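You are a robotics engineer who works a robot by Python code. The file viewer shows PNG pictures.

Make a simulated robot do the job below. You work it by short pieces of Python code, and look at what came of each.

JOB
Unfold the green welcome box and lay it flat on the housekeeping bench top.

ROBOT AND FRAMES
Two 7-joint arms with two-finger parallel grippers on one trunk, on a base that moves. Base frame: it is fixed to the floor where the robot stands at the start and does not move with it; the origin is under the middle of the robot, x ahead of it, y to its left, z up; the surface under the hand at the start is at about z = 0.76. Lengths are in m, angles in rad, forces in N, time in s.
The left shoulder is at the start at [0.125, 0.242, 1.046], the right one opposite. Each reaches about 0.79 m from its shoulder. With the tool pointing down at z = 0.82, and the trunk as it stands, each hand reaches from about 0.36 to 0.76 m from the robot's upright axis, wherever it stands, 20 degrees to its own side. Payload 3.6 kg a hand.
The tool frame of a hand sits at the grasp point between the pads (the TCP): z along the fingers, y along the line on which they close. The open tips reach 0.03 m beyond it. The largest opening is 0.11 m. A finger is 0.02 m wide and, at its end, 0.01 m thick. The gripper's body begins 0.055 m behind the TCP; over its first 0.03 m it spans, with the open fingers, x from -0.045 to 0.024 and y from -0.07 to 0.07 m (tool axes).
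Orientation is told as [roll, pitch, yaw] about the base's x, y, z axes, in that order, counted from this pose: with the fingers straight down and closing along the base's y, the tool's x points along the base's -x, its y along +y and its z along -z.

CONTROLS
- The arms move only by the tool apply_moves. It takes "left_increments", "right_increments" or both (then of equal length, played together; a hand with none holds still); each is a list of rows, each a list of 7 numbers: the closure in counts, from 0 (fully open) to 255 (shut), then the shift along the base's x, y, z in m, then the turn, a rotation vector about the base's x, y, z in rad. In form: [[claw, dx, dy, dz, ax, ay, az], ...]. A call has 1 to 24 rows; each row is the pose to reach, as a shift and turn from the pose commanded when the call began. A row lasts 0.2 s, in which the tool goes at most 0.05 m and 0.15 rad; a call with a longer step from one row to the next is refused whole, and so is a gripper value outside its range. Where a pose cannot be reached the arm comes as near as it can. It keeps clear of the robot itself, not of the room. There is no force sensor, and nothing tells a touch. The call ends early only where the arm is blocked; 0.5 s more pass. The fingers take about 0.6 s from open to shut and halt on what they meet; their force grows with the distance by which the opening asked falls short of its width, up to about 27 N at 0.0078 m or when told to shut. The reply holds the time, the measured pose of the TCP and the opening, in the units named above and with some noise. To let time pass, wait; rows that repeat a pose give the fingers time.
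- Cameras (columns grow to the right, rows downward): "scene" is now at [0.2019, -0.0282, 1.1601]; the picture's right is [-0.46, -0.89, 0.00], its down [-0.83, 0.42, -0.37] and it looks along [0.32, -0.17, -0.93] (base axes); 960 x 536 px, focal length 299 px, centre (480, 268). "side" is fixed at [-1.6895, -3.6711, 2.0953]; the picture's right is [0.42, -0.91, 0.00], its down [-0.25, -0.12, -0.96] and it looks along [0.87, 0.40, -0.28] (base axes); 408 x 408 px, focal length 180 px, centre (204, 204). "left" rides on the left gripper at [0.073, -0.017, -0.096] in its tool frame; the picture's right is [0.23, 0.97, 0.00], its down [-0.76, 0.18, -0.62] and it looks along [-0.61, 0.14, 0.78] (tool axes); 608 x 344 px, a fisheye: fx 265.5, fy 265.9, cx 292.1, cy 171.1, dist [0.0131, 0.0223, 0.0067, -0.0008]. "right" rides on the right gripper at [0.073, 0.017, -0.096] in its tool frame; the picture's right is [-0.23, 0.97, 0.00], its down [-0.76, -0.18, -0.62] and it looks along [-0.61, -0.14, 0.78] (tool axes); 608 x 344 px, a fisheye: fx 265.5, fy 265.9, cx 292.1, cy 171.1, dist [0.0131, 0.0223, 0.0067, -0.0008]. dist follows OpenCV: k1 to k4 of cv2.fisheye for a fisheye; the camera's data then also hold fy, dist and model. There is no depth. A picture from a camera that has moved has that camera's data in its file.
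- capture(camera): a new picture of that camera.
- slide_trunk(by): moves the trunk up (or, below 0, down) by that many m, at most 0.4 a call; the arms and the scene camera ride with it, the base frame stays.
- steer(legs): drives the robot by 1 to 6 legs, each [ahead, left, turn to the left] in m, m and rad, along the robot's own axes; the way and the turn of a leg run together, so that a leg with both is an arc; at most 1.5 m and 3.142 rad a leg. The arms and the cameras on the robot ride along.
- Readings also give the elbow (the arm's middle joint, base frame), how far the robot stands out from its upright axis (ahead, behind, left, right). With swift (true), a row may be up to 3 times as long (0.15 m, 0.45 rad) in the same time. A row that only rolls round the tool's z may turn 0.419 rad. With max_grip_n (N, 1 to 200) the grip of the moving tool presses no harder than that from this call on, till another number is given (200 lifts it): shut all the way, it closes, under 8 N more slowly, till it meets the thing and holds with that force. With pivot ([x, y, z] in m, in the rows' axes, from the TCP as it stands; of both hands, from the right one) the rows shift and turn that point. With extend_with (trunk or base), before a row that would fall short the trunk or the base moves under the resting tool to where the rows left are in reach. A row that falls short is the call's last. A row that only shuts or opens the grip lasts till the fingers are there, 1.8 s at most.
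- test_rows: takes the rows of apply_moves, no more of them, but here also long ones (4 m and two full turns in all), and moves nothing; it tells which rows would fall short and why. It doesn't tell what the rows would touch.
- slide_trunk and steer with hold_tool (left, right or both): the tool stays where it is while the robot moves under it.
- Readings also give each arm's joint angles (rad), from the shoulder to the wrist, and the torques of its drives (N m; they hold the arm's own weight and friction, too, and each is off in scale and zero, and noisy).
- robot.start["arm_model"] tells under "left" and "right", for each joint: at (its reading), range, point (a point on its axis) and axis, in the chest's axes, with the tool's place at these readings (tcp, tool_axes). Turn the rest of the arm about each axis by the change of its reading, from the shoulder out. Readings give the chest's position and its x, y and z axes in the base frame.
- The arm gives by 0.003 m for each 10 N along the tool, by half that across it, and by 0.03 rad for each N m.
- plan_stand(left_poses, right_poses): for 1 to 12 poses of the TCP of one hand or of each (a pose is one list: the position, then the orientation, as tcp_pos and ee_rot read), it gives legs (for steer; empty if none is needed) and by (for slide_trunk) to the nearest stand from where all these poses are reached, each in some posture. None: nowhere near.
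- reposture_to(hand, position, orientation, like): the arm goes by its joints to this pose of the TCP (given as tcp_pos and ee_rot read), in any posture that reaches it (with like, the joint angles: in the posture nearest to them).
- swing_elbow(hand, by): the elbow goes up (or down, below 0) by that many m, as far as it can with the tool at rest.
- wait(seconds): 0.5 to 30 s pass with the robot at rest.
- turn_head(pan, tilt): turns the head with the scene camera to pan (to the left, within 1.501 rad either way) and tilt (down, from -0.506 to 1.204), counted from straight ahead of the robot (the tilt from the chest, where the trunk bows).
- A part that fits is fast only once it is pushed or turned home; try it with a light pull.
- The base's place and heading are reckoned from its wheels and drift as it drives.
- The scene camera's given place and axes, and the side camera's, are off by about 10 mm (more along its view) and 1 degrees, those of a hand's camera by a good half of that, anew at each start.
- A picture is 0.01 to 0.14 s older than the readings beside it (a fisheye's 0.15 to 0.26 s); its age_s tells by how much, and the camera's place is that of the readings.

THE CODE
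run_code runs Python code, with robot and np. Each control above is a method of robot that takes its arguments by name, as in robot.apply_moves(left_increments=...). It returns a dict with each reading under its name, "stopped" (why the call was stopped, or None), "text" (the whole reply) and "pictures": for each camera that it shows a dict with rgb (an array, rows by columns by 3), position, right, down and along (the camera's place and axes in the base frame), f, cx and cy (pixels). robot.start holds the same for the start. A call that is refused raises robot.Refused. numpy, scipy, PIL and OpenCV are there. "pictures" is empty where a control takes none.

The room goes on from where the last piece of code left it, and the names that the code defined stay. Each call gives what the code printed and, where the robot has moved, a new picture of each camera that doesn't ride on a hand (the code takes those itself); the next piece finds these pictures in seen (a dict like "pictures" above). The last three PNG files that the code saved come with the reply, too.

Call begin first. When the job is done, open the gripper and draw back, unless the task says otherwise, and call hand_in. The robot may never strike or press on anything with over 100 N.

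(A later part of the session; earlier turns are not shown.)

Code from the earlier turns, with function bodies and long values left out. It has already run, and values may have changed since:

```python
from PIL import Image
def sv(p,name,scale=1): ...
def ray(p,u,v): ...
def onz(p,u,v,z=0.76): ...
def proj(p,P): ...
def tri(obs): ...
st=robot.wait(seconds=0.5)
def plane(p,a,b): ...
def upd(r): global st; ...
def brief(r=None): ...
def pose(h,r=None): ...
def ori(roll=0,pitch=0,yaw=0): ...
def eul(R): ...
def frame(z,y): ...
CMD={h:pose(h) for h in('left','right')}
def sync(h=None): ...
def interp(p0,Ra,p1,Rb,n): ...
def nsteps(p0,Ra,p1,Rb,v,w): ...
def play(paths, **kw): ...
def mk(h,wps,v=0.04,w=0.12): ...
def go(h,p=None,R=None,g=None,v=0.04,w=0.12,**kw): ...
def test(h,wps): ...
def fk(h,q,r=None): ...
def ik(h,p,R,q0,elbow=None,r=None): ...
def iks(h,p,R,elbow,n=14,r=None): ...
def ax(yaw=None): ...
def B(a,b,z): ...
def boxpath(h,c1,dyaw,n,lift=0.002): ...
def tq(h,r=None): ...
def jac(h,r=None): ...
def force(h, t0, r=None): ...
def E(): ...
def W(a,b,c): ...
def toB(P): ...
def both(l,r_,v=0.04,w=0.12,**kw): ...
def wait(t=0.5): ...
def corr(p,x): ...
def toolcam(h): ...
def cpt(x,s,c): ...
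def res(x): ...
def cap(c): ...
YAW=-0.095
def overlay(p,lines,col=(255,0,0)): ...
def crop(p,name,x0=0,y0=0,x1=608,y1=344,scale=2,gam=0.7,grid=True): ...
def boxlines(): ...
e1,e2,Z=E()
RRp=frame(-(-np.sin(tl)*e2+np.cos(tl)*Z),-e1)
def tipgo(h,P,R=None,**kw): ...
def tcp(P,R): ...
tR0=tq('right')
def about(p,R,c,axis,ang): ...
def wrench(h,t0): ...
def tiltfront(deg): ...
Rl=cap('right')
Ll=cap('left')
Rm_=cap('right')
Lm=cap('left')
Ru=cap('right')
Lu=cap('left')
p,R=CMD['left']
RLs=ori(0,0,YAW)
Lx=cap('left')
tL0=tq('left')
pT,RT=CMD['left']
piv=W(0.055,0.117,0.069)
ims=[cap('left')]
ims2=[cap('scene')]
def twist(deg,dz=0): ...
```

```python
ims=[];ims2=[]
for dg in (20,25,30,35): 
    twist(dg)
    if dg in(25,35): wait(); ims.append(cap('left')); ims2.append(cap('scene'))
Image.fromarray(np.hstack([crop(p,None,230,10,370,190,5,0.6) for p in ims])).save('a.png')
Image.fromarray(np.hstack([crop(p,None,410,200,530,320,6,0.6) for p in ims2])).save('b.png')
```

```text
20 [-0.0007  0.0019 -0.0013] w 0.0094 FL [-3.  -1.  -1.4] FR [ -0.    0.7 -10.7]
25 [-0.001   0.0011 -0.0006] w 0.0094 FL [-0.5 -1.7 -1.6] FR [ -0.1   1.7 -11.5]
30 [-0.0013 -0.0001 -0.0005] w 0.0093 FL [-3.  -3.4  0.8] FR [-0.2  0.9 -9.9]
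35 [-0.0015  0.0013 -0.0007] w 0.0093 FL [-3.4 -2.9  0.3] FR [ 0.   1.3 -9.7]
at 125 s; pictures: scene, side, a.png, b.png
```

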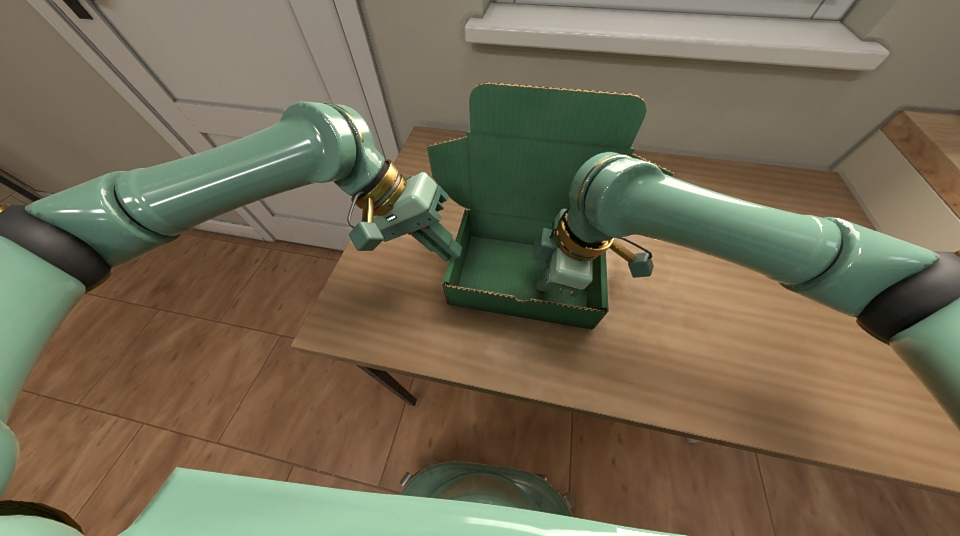

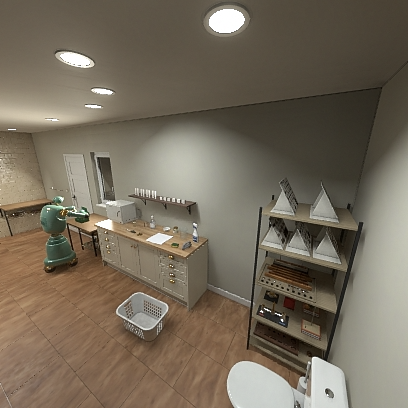

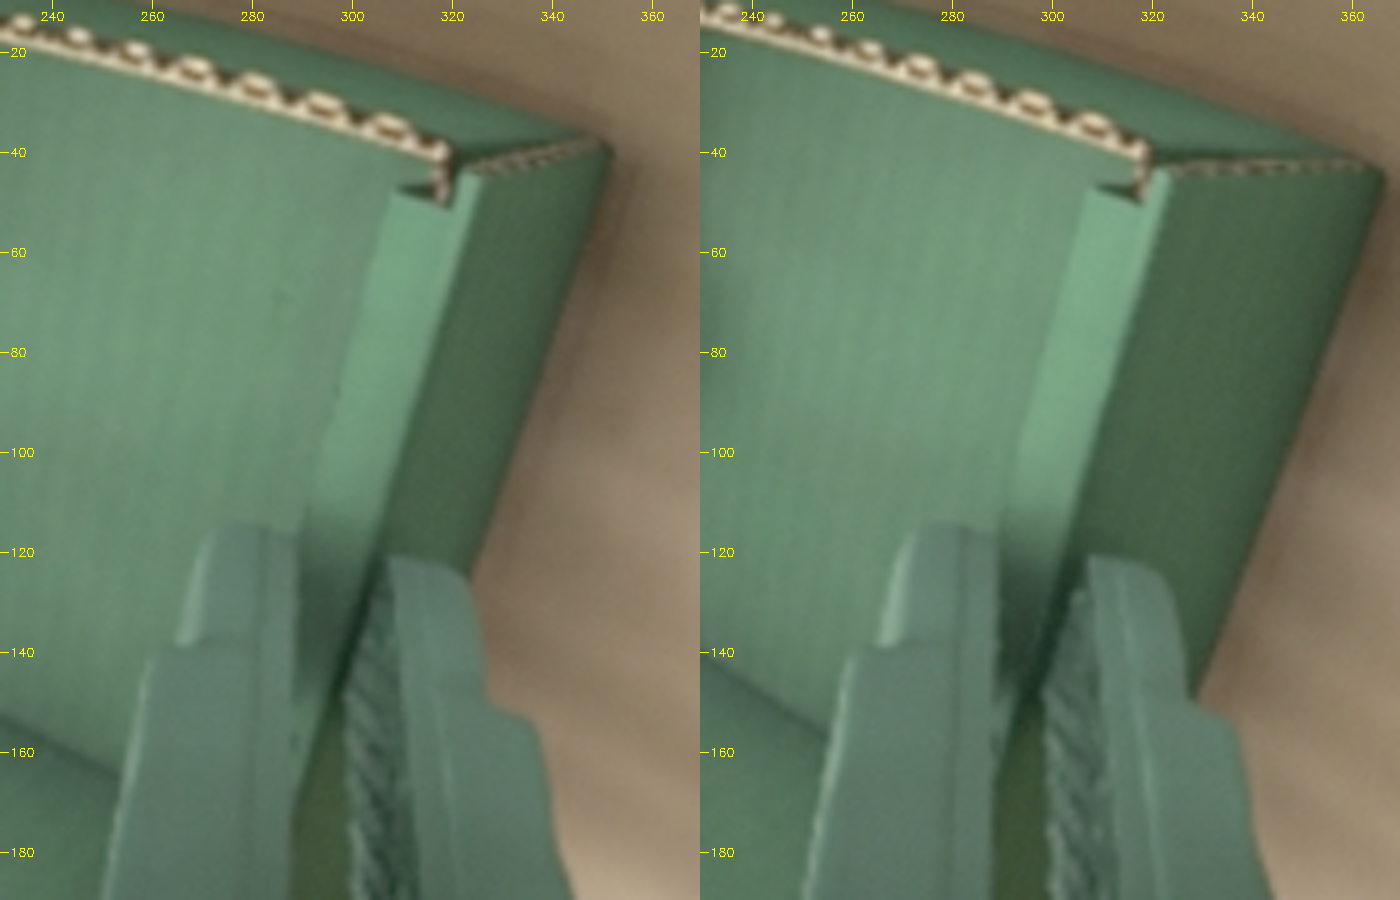

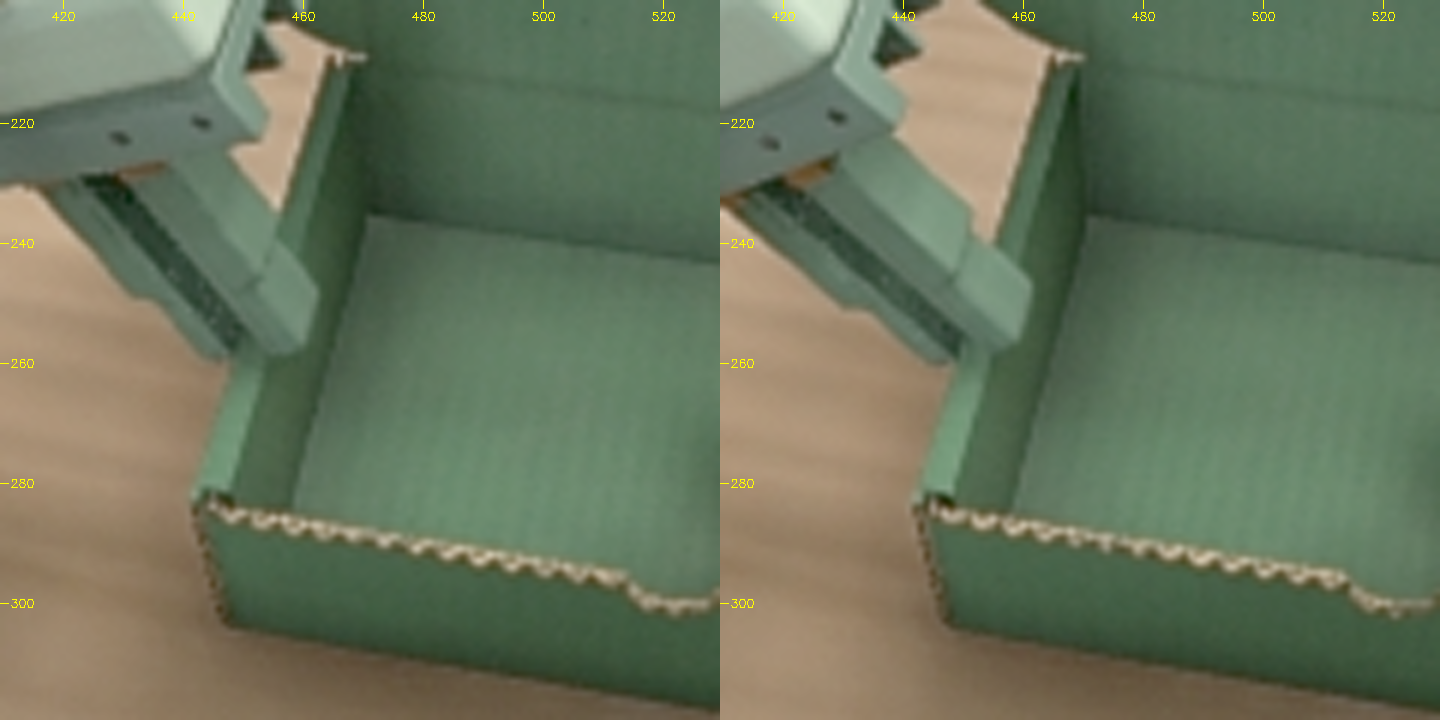

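```python
ims=[];ims2=[]
for dg in (40,45,50,55): 
    twist(dg)
    if dg in(45,55): wait(); ims.append(cap('left')); ims2.append(cap('scene'))
Image.fromarray(np.hstack([crop(p,None,250,10,410,190,4.5,0.6) for p in ims])).save('a.png')
Image.fromarray(np.hstack([crop(p,None,410,200,530,320,6,0.6) for p in ims2])).save('b.png')
```

```text
40 [-0.0014  0.0017  0.0017] w 0.0002 FL [-4.5 -3.6 -4.6] FR [  0.2   3.5 -10.8]
  dev left [-0.0008  0.0025  0.0022] 0.004
45 [-0.001   0.0024  0.0022] w 0.0002 FL [-3.2 -3.1 -4. ] FR [  0.4   3.  -10.4]
50 [-0.0006  0.0025  0.0014] w 0.0002 FL [-3.6 -4.8 -2.5] FR [-0.6  2.6 -9. ]
  dev left [-0.0017  0.002   0.0019] 0.006
55 [-0.0019  0.0018  0.0019] w 0.0002 FL [-4.7 -1.  -1.5] FR [ -0.2   3.  -10.3]
at 129 s; pictures: scene, side, a.png, b.png
```

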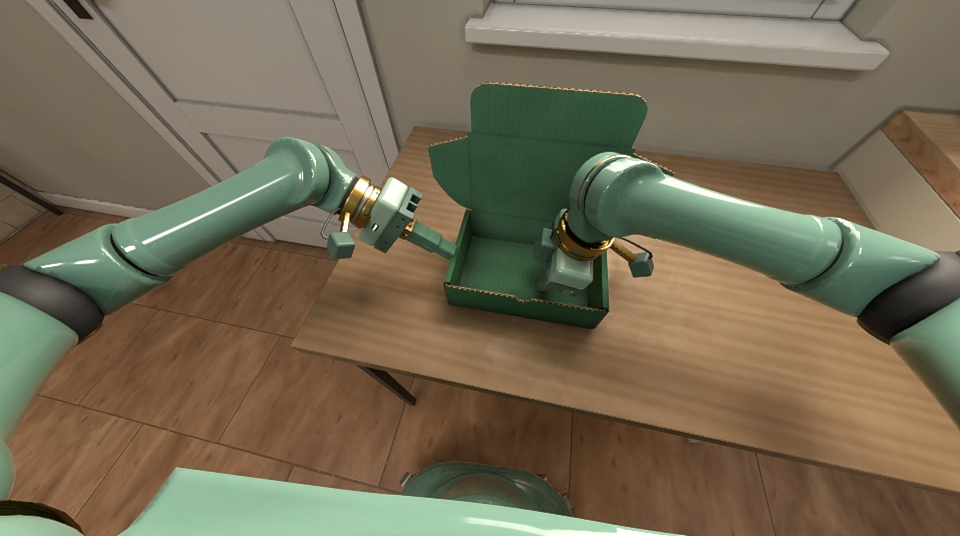

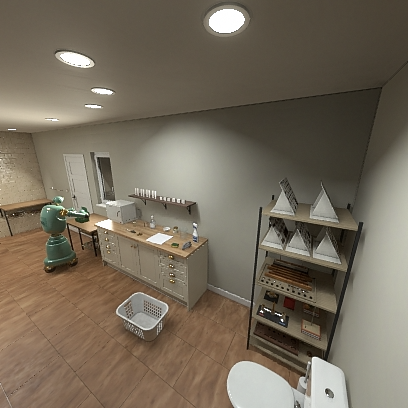

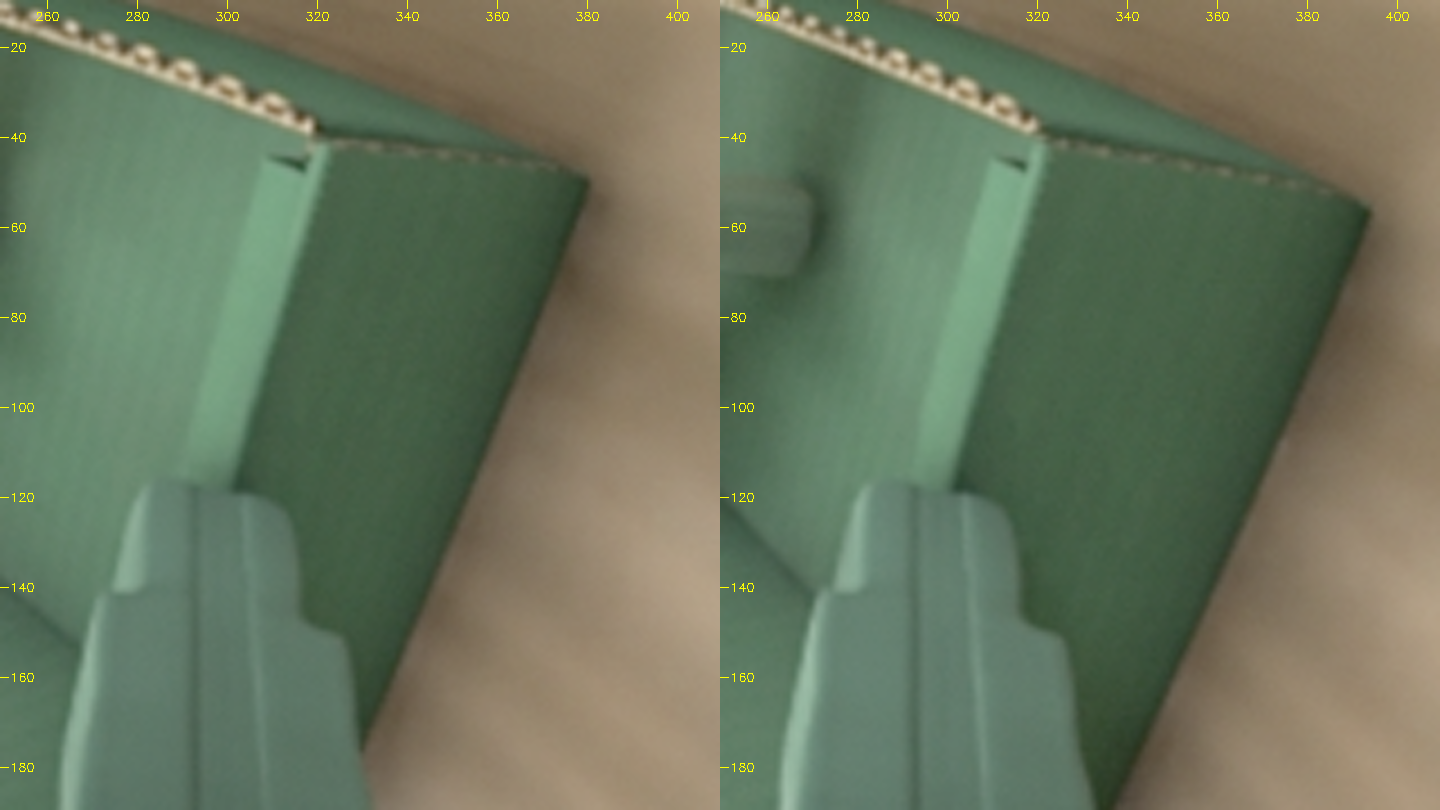

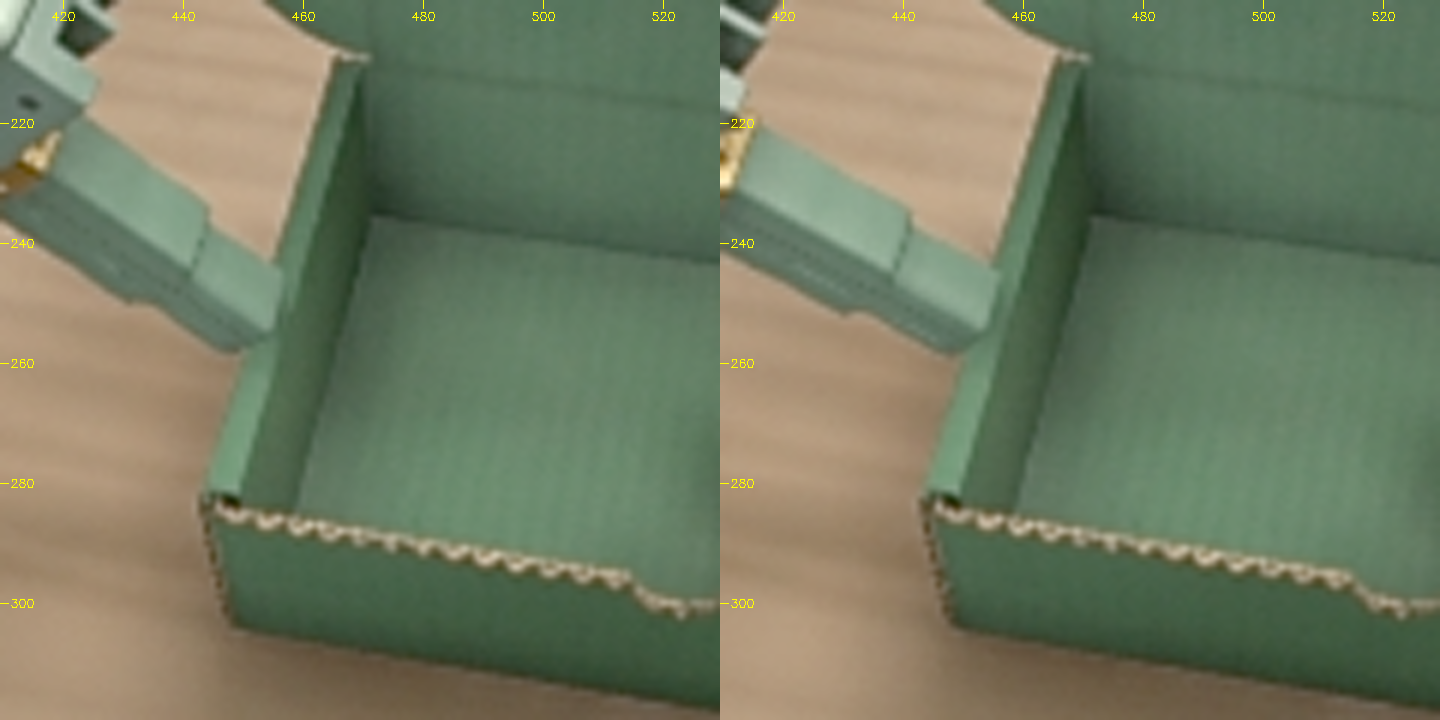

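```python
p,R=CMD['left']; go('left',p-R.as_matrix()[:,2]*0.04); go('left',W(0.0,0.20,0.17),ori(0,0,YAW))
tl=np.radians(30); RRv=frame(-(-np.sin(tl)*e2+np.cos(tl)*Z),-e1)
tipgo('right',W(0.06,-0.02,0.03),RRp,v=0.02); tipgo('right',W(0.062,0.07,0.03),RRv,g=40,v=0.02); wait(); brief()
Rv=cap('right'); crop(Rv,'a.png',100,40,500,260,3.5,0.55)
```

```text
dev left [-0.0033 -0.0001  0.0018] 0.006
t 134.8 stopped None
  left [0.3046, 0.1707, 0.9293] [-0.002, 0.002, -0.091] w 0.0002 q [1.885, 0.813, -1.471, 2.206, 2.368, -2.04, 1.991]
  right [0.3529, 0.0197, 0.8161] [0.003, -0.525, 1.477] w 0.0932 q [1.264, 0.41, -1.21, 1.883, 1.639, -1.545, 0.29]
at 135 s; pictures: scene, side, a.png
```

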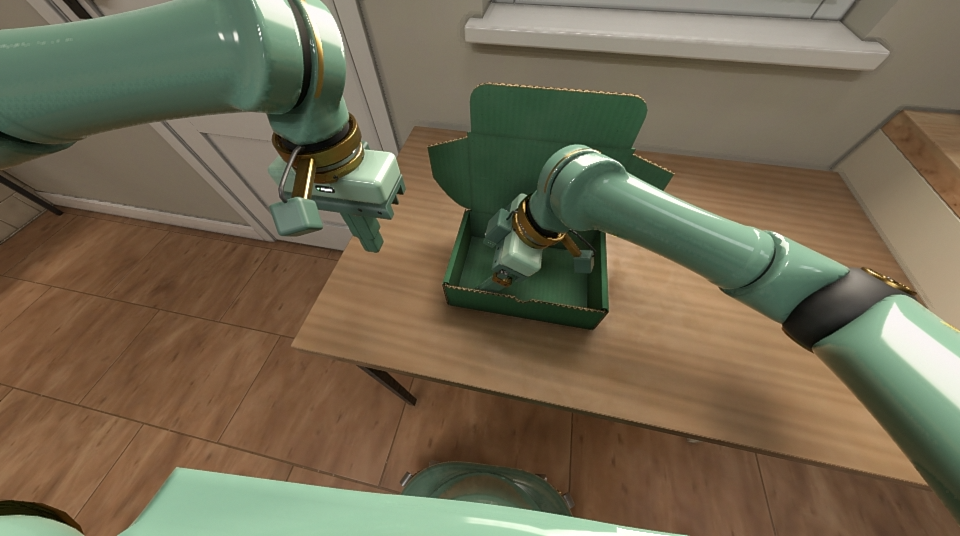

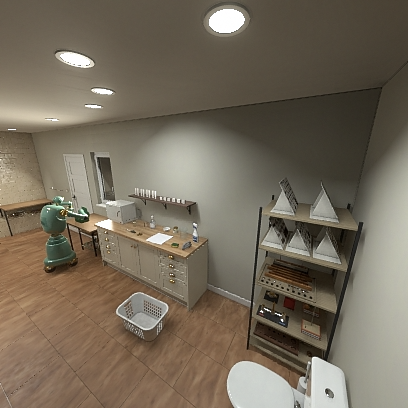

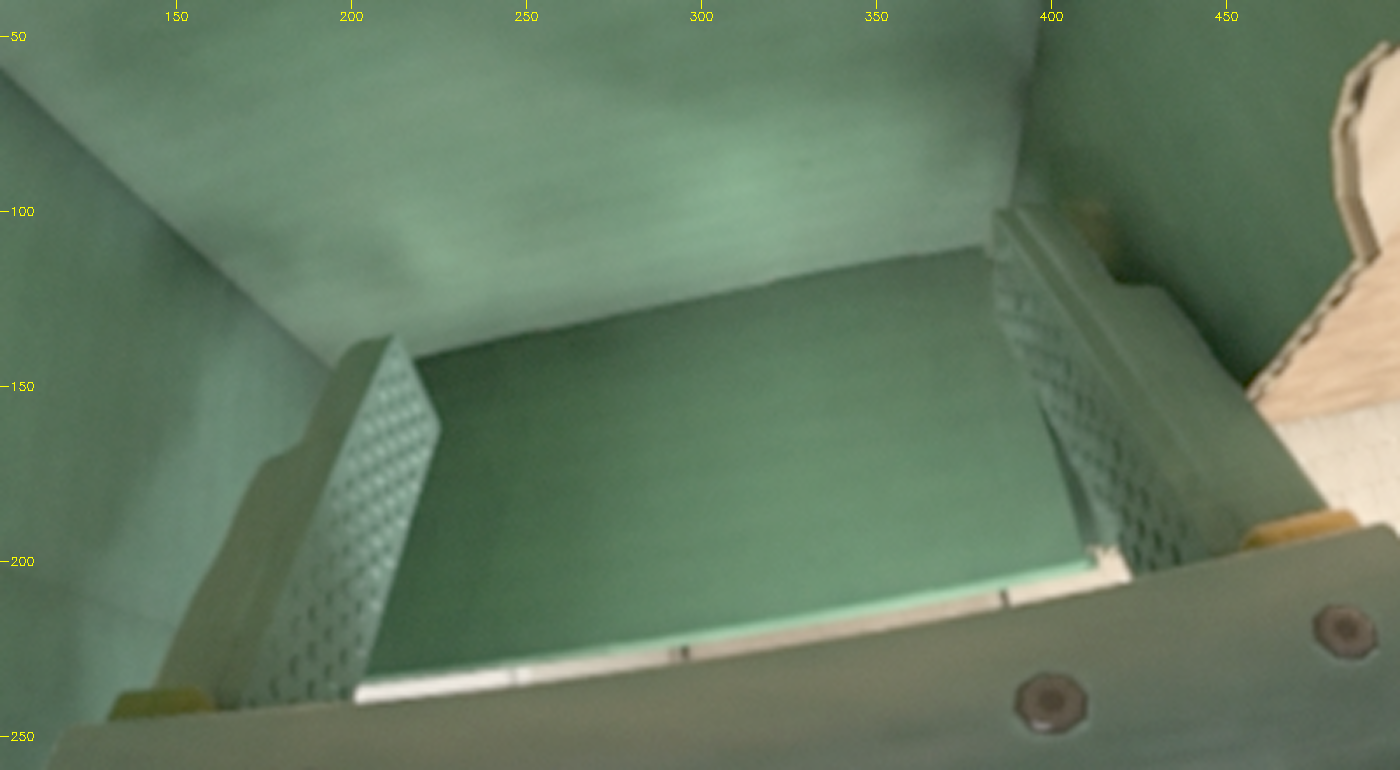

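```python
tipgo('right',W(0.066,0.065,0.015),RRv,g=20,v=0.01); wait(); tR0=tq('right')
for zz in (0.010,0.008,0.006,0.004,0.002):
    tipgo('right',W(0.066,0.065,zz)); F=force('right',tR0); print(zz,toB(pose('right')[0]),F)
    if F[2]<-9: break
zR=zz
t=test('left',[(tcp(W(0.055,0.1125,0.10),RLs),RLs),(tcp(W(0.055,0.1125,0.06),RLs),RLs)])
tipgo('left',W(0.055,0.125,0.10),RLs,g=195); wait(); brief()
crop(cap('right'),'a.png',100,40,500,260,3.5,0.55); crop(overlay(cap('left'),boxlines()),'b.png')
```

```text
0.01 [0.0654 0.0498 0.0359] [-0.   0.4  0.2]
0.008 [0.0655 0.05   0.034 ] [-1.1 -0.4 -0.8]
0.006 [0.0657 0.0503 0.0339] [-1.3  0.1 -2. ]
  dev right [-0.0004  0.0004  0.0038] 0.006
0.004 [0.0656 0.0503 0.0338] [-1.3  1.3 -8.6]
  dev right [-0.0004  0.0003  0.0057] 0.007
0.002 [0.0656 0.0502 0.0337] [  1.4   4.8 -13.6]
every row is in reach
  dev left [-0.0051 -0.0004 -0.0009] 0.006
t 139.9 stopped None
  left [0.3489, 0.0895, 0.8886] [-0.001, 0.001, -0.091] w 0.0259 q [1.775, 0.518, -1.494, 1.939, 2.206, -2.002, 1.991]
  right [0.3558, 0.0146, 0.7937] [0.001, -0.53, 1.477] w 0.1011 q [1.211, 0.421, -1.211, 1.848, 1.592, -1.499, 0.218]
at 140 s; pictures: scene, side, a.png, b.png
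```

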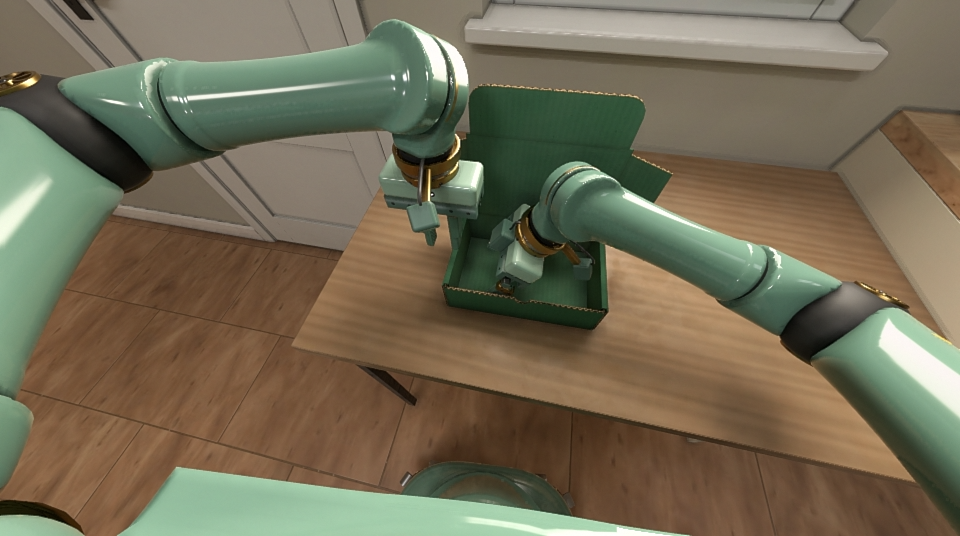

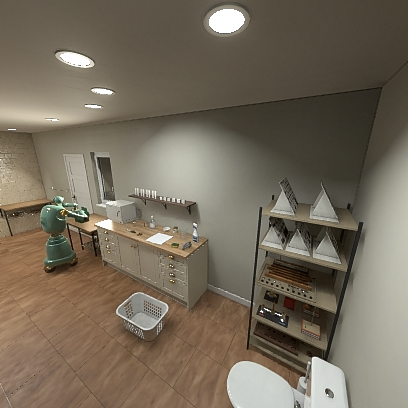

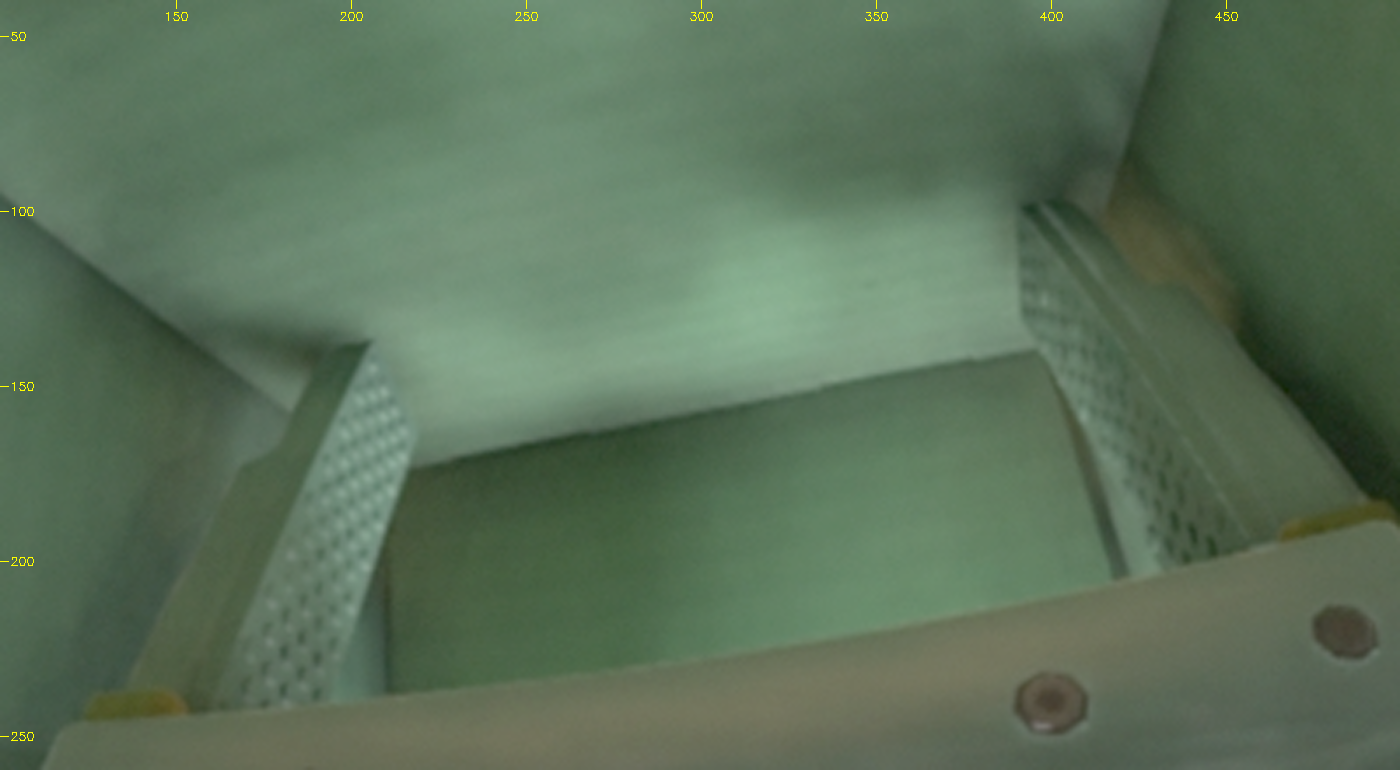

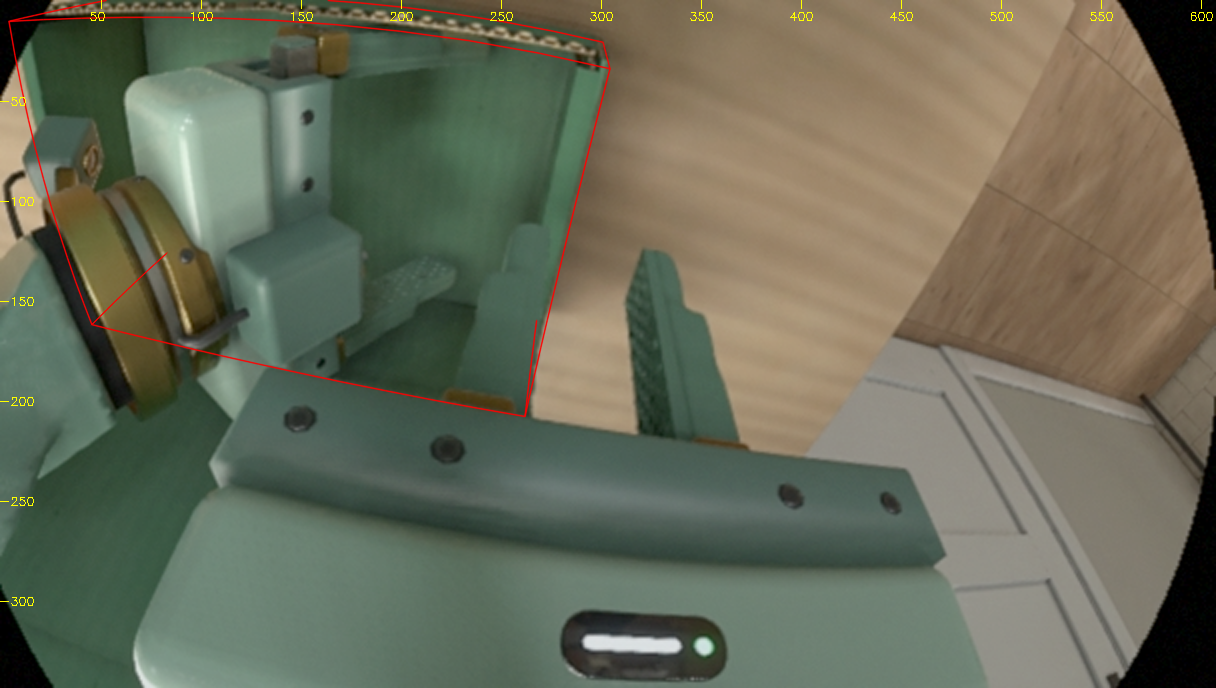

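```python
tipgo('left',W(0.058,0.1135,0.085),RLs); tipgo('left',W(0.058,0.1135,0.062),v=0.008); wait(); tL0=tq('left')
ims=[cap('right')]; ims2=[cap('left')]
go('left',g=255,max_grip_n=200); wait(); print(toB(pose('left')[0])-[0,0,0.0296],st['left_grip_width'],force('left',tL0))
ims.append(cap('right')); ims2.append(cap('left'))
pT,RT=CMD['left']; piv=W(0.058,0.117,0.064)
for dg,dz in ((0,0.003),(3,0.004),(6,0.005),(10,0.006)):
    twist(dg,dz); wait(); ims.append(cap('right')); ims2.append(cap('left'))
Image.fromarray(np.vstack([crop(p,None,205,130,425,185,6,0.55,False) for p in ims[:2]+ims[3:]])).save('a.png')
Image.fromarray(np.hstack([crop(p,None,285,20,345,130,5,0.6) for p in ims2[1:]])).save('b.png')
```

```text
dev left [-0.0028  0.001  -0.0007] 0.004
[0.0552 0.1142 0.0617] 0.0088 [ 0.6 -1.1 -1.3]
  dev left [-0.0026  0.001  -0.0037] 0.004
0 [-0.0027  0.0007 -0.0007] w 0.0088 FL [-1.4  0.3  8.1] FR [  1.4   2.1 -11.5]
  dev left [-0.0027  0.0014 -0.0037] 0.009
3 [-0.0028  0.0012  0.0003] w 0.0089 FL [ 1.4 -1.1  9.8] FR [ -0.6   1.  -12.6]
  dev left [-0.0018  0.0002 -0.0048] 0.011
6 [-0.0018  0.0001  0.0002] w 0.0092 FL [ 1.8 -0.6  9.6] FR [ -1.6   0.4 -12.5]
  dev left [-0.0016 -0.0002 -0.0046] 0.012
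10 [-0.0016 -0.0004  0.0014] w 0.0096 FL [ 0.8 -1.6 11. ] FR [ -2.3  -0.8 -12.9]
at 148 s; pictures: scene, side, a.png, b.png
```

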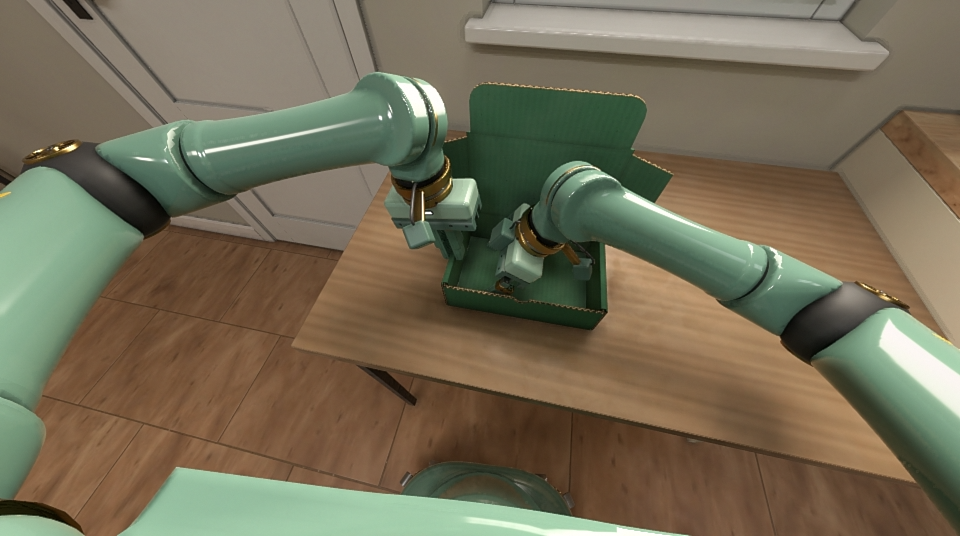

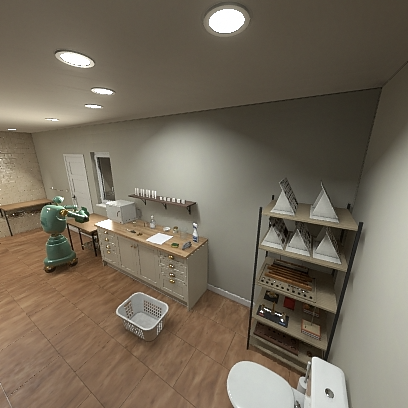

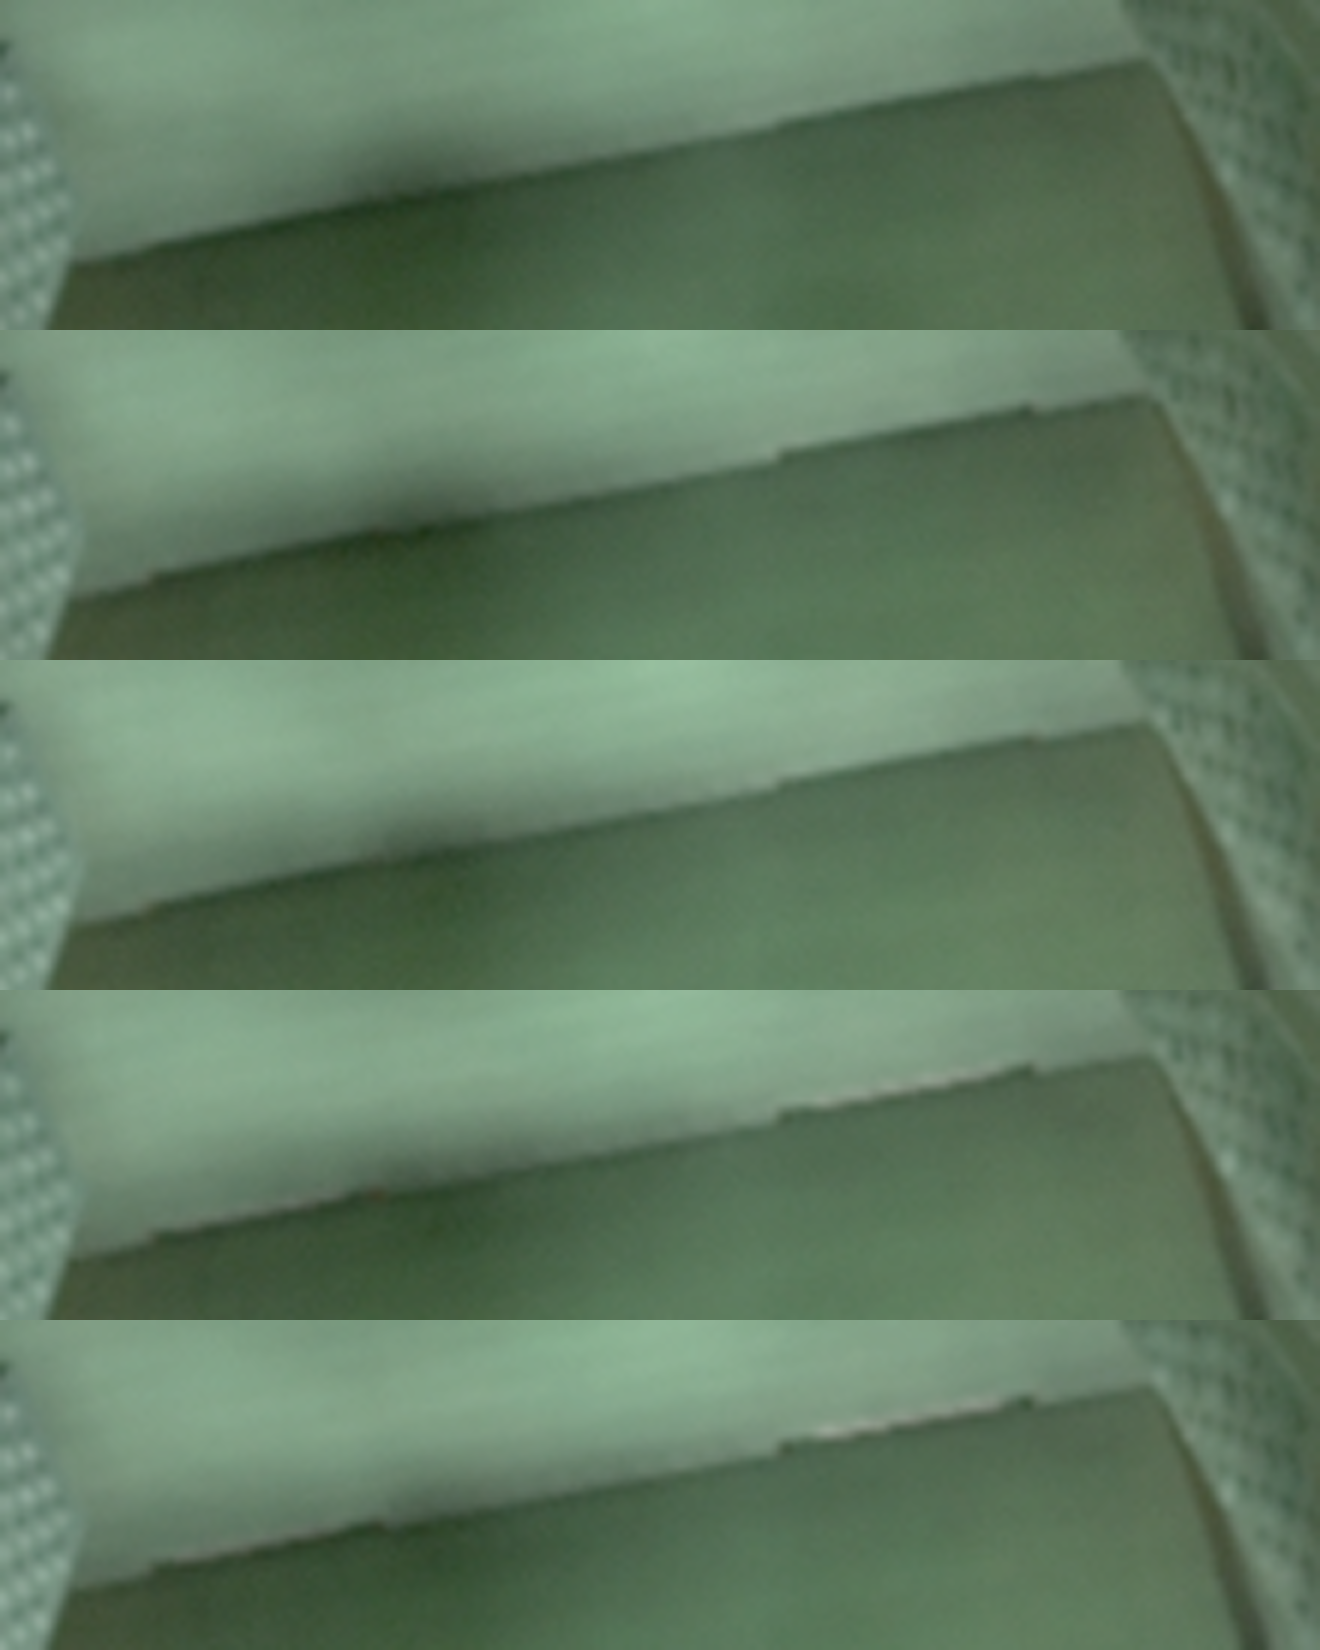

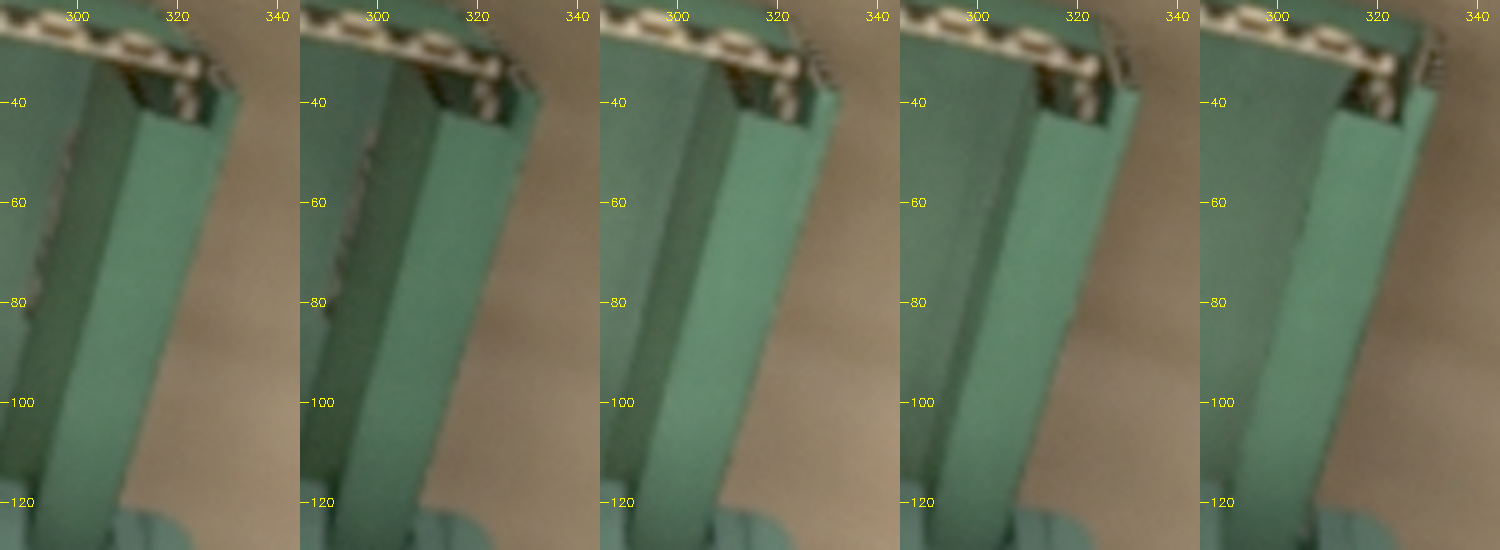

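```python
ims=[ims[-1]]; ims2=[ims2[-1]]
for dg,dz in ((13,0.006),(16,0.006),(20,0.006),(24,0.006)):
    twist(dg,dz); wait(); ims.append(cap('right')); ims2.append(cap('left'))
Image.fromarray(np.vstack([crop(p,None,205,125,425,180,5,0.55,False) for p in ims])).save('a.png')
Image.fromarray(np.hstack([crop(p,None,285,20,345,130,5,0.6) for p in ims2])).save('b.png')
```

```text
dev left [-0.0018  0.0004 -0.0038] 0.012
13 [-0.0019  0.0002  0.0022] w 0.0098 FL [ 0.2 -1.4 10.8] FR [ -1.9  -1.  -12.6]
  dev left [-0.0012  0.0007 -0.0043] 0.012
16 [-0.0012  0.0005  0.0017] w 0.0102 FL [ 0.9 -1.4 11. ] FR [ -2.2  -0.3 -13.5]
  dev left [-0.0011  0.0006 -0.005 ] 0.014
20 [-0.0011  0.0005  0.001 ] w 0.0108 FL [-0.3 -0.9 12.1] FR [ -2.7  -0.5 -12.2]
  dev left [-0.0012  0.0008 -0.005 ] 0.013
24 [-0.0013  0.0007  0.001 ] w 0.0111 FL [-0.5 -1.9 11.5] FR [ -2.2  -0.3 -12.3]
at 152 s; pictures: scene, side, a.png, b.png
```

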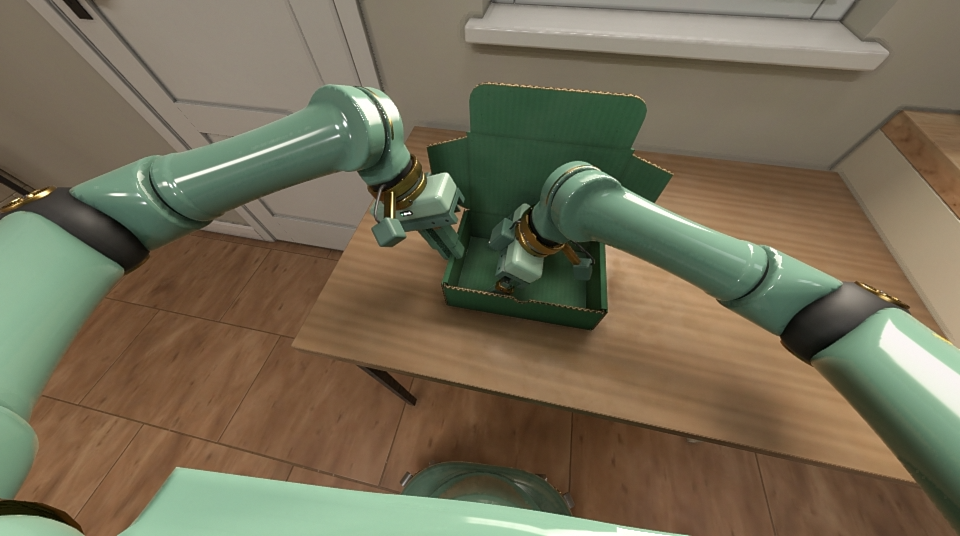

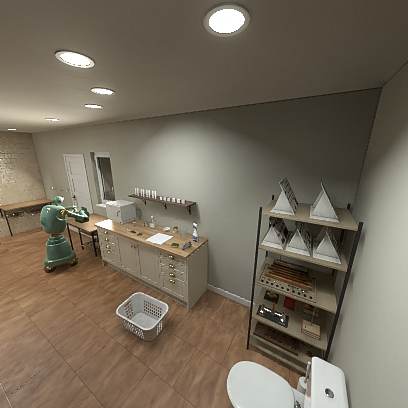

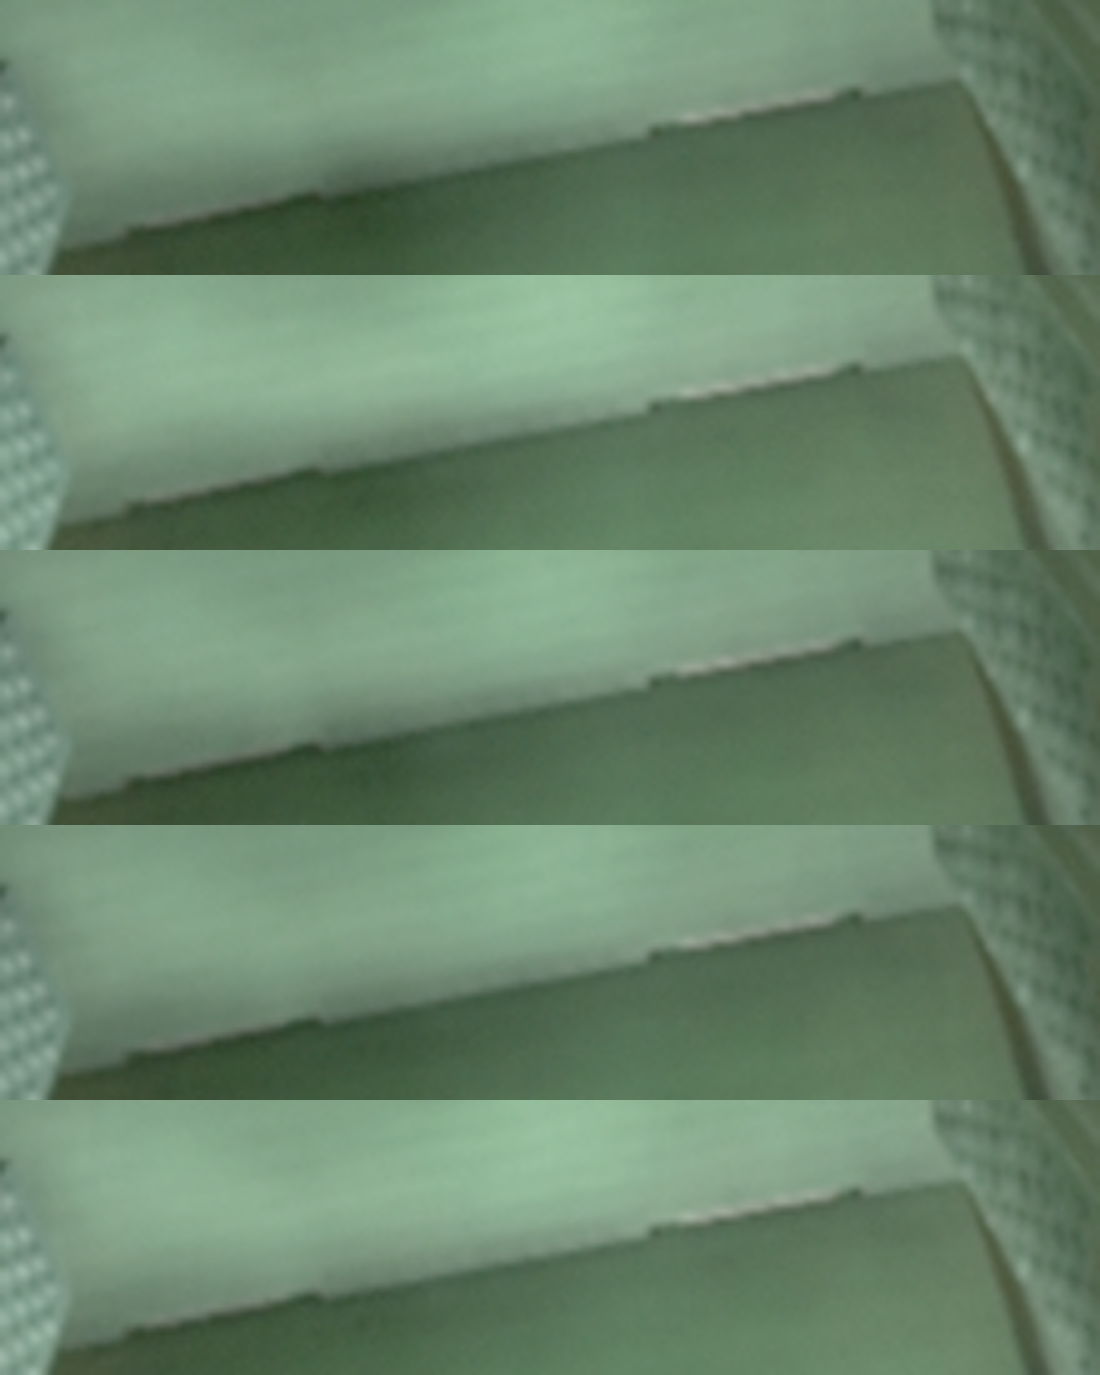

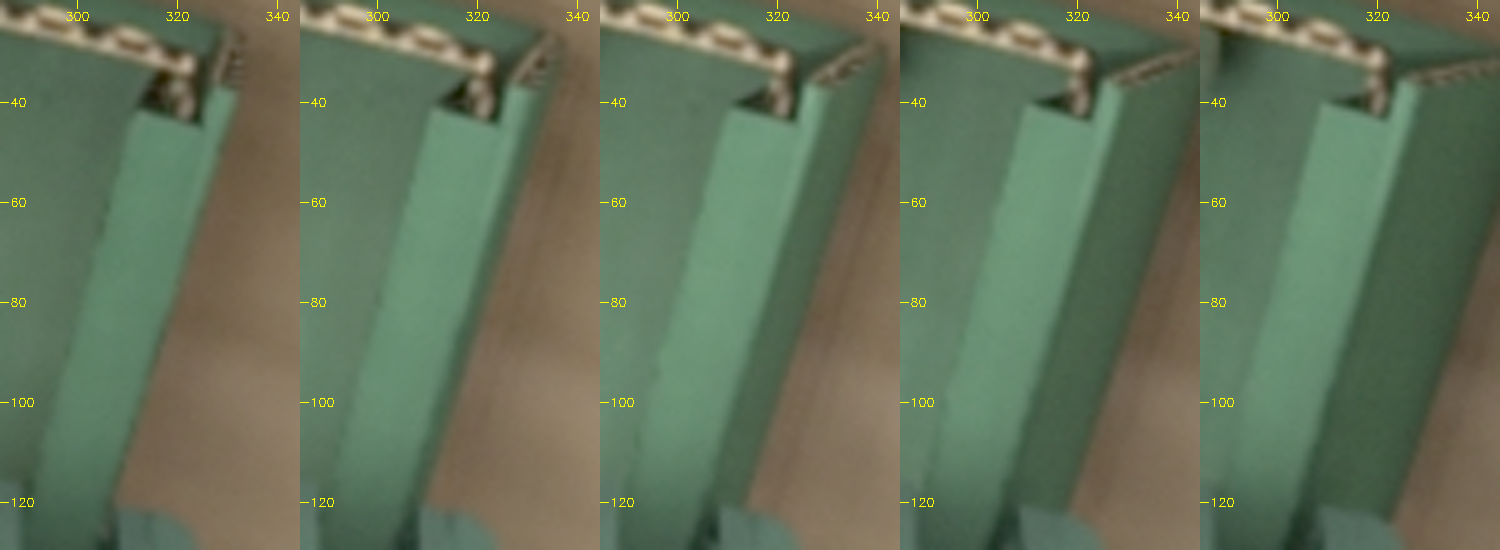

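```python
def footy(p,xs=((285,325),(380,390),(336,338),(345,370))):
    g=p['rgb'].astype(float).mean(2); out=[]
    for x0,x1 in xs:
        ys=[]
        for x in range(x0,x1):
            yc=int(round(163-(x-268)*0.19)); col=g[yc-8:yc+9,x]; d=-(np.diff(col)); k=np.argmax(d); k=min(max(k,1),len(d)-2)
            w_=np.clip(d[k-1:k+2],0,None); ys.append(yc-8+.5+(w_@np.arange(k-1,k+2))/w_.sum()+(x-268)*0.19)
        out.append(np.median(ys))
    return np.round(out,2)
for p in ims: print(footy(p))
def avg(c,n=5):
    P=[cap(c) for i in range(n)]; q=dict(P[0]); q['rgb']=np.mean([p['rgb'] for p in P],0); return q
A1=avg('right')
twist(8,0.005); wait(); A2=avg('right')
twist(8,0.0); wait(); A3=avg('right')
go('left',g=200); wait(); A4=avg('right')
for p in (A1,A2,A3,A4): print(footy(p))
Image.fromarray(np.vstack([crop(p,None,320,132,410,158,14,0.8,False) for p in (A1,A2,A3,A4)])).save('a.png')
```

```text
[164.03 164.38 162.48 163.45]
[164.06 164.46 162.47 163.52]
[164.11 164.44 162.5  163.57]
[164.1  164.32 162.48 163.48]
[164.15 164.35 162.46 163.51]
8 [0.     0.001  0.0034] w 0.0088 FL [ 2.6 -2.5  4.9] FR [ -3.1   0.2 -11.1]
  dev left [0.0001 0.001  0.0034] 0.004
8 [0.     0.001  0.0034] w 0.0087 FL [-0.1 -2.2 -7.6] FR [ -3.5  -0.2 -10.4]
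[164.15 164.32 162.45 163.52]
[164.22 164.63 162.1  163.61]
[164.13 164.66 162.02 163.63]
[164.13 164.66 162.06 163.6 ]
at 157 s; pictures: scene, side, a.png
```

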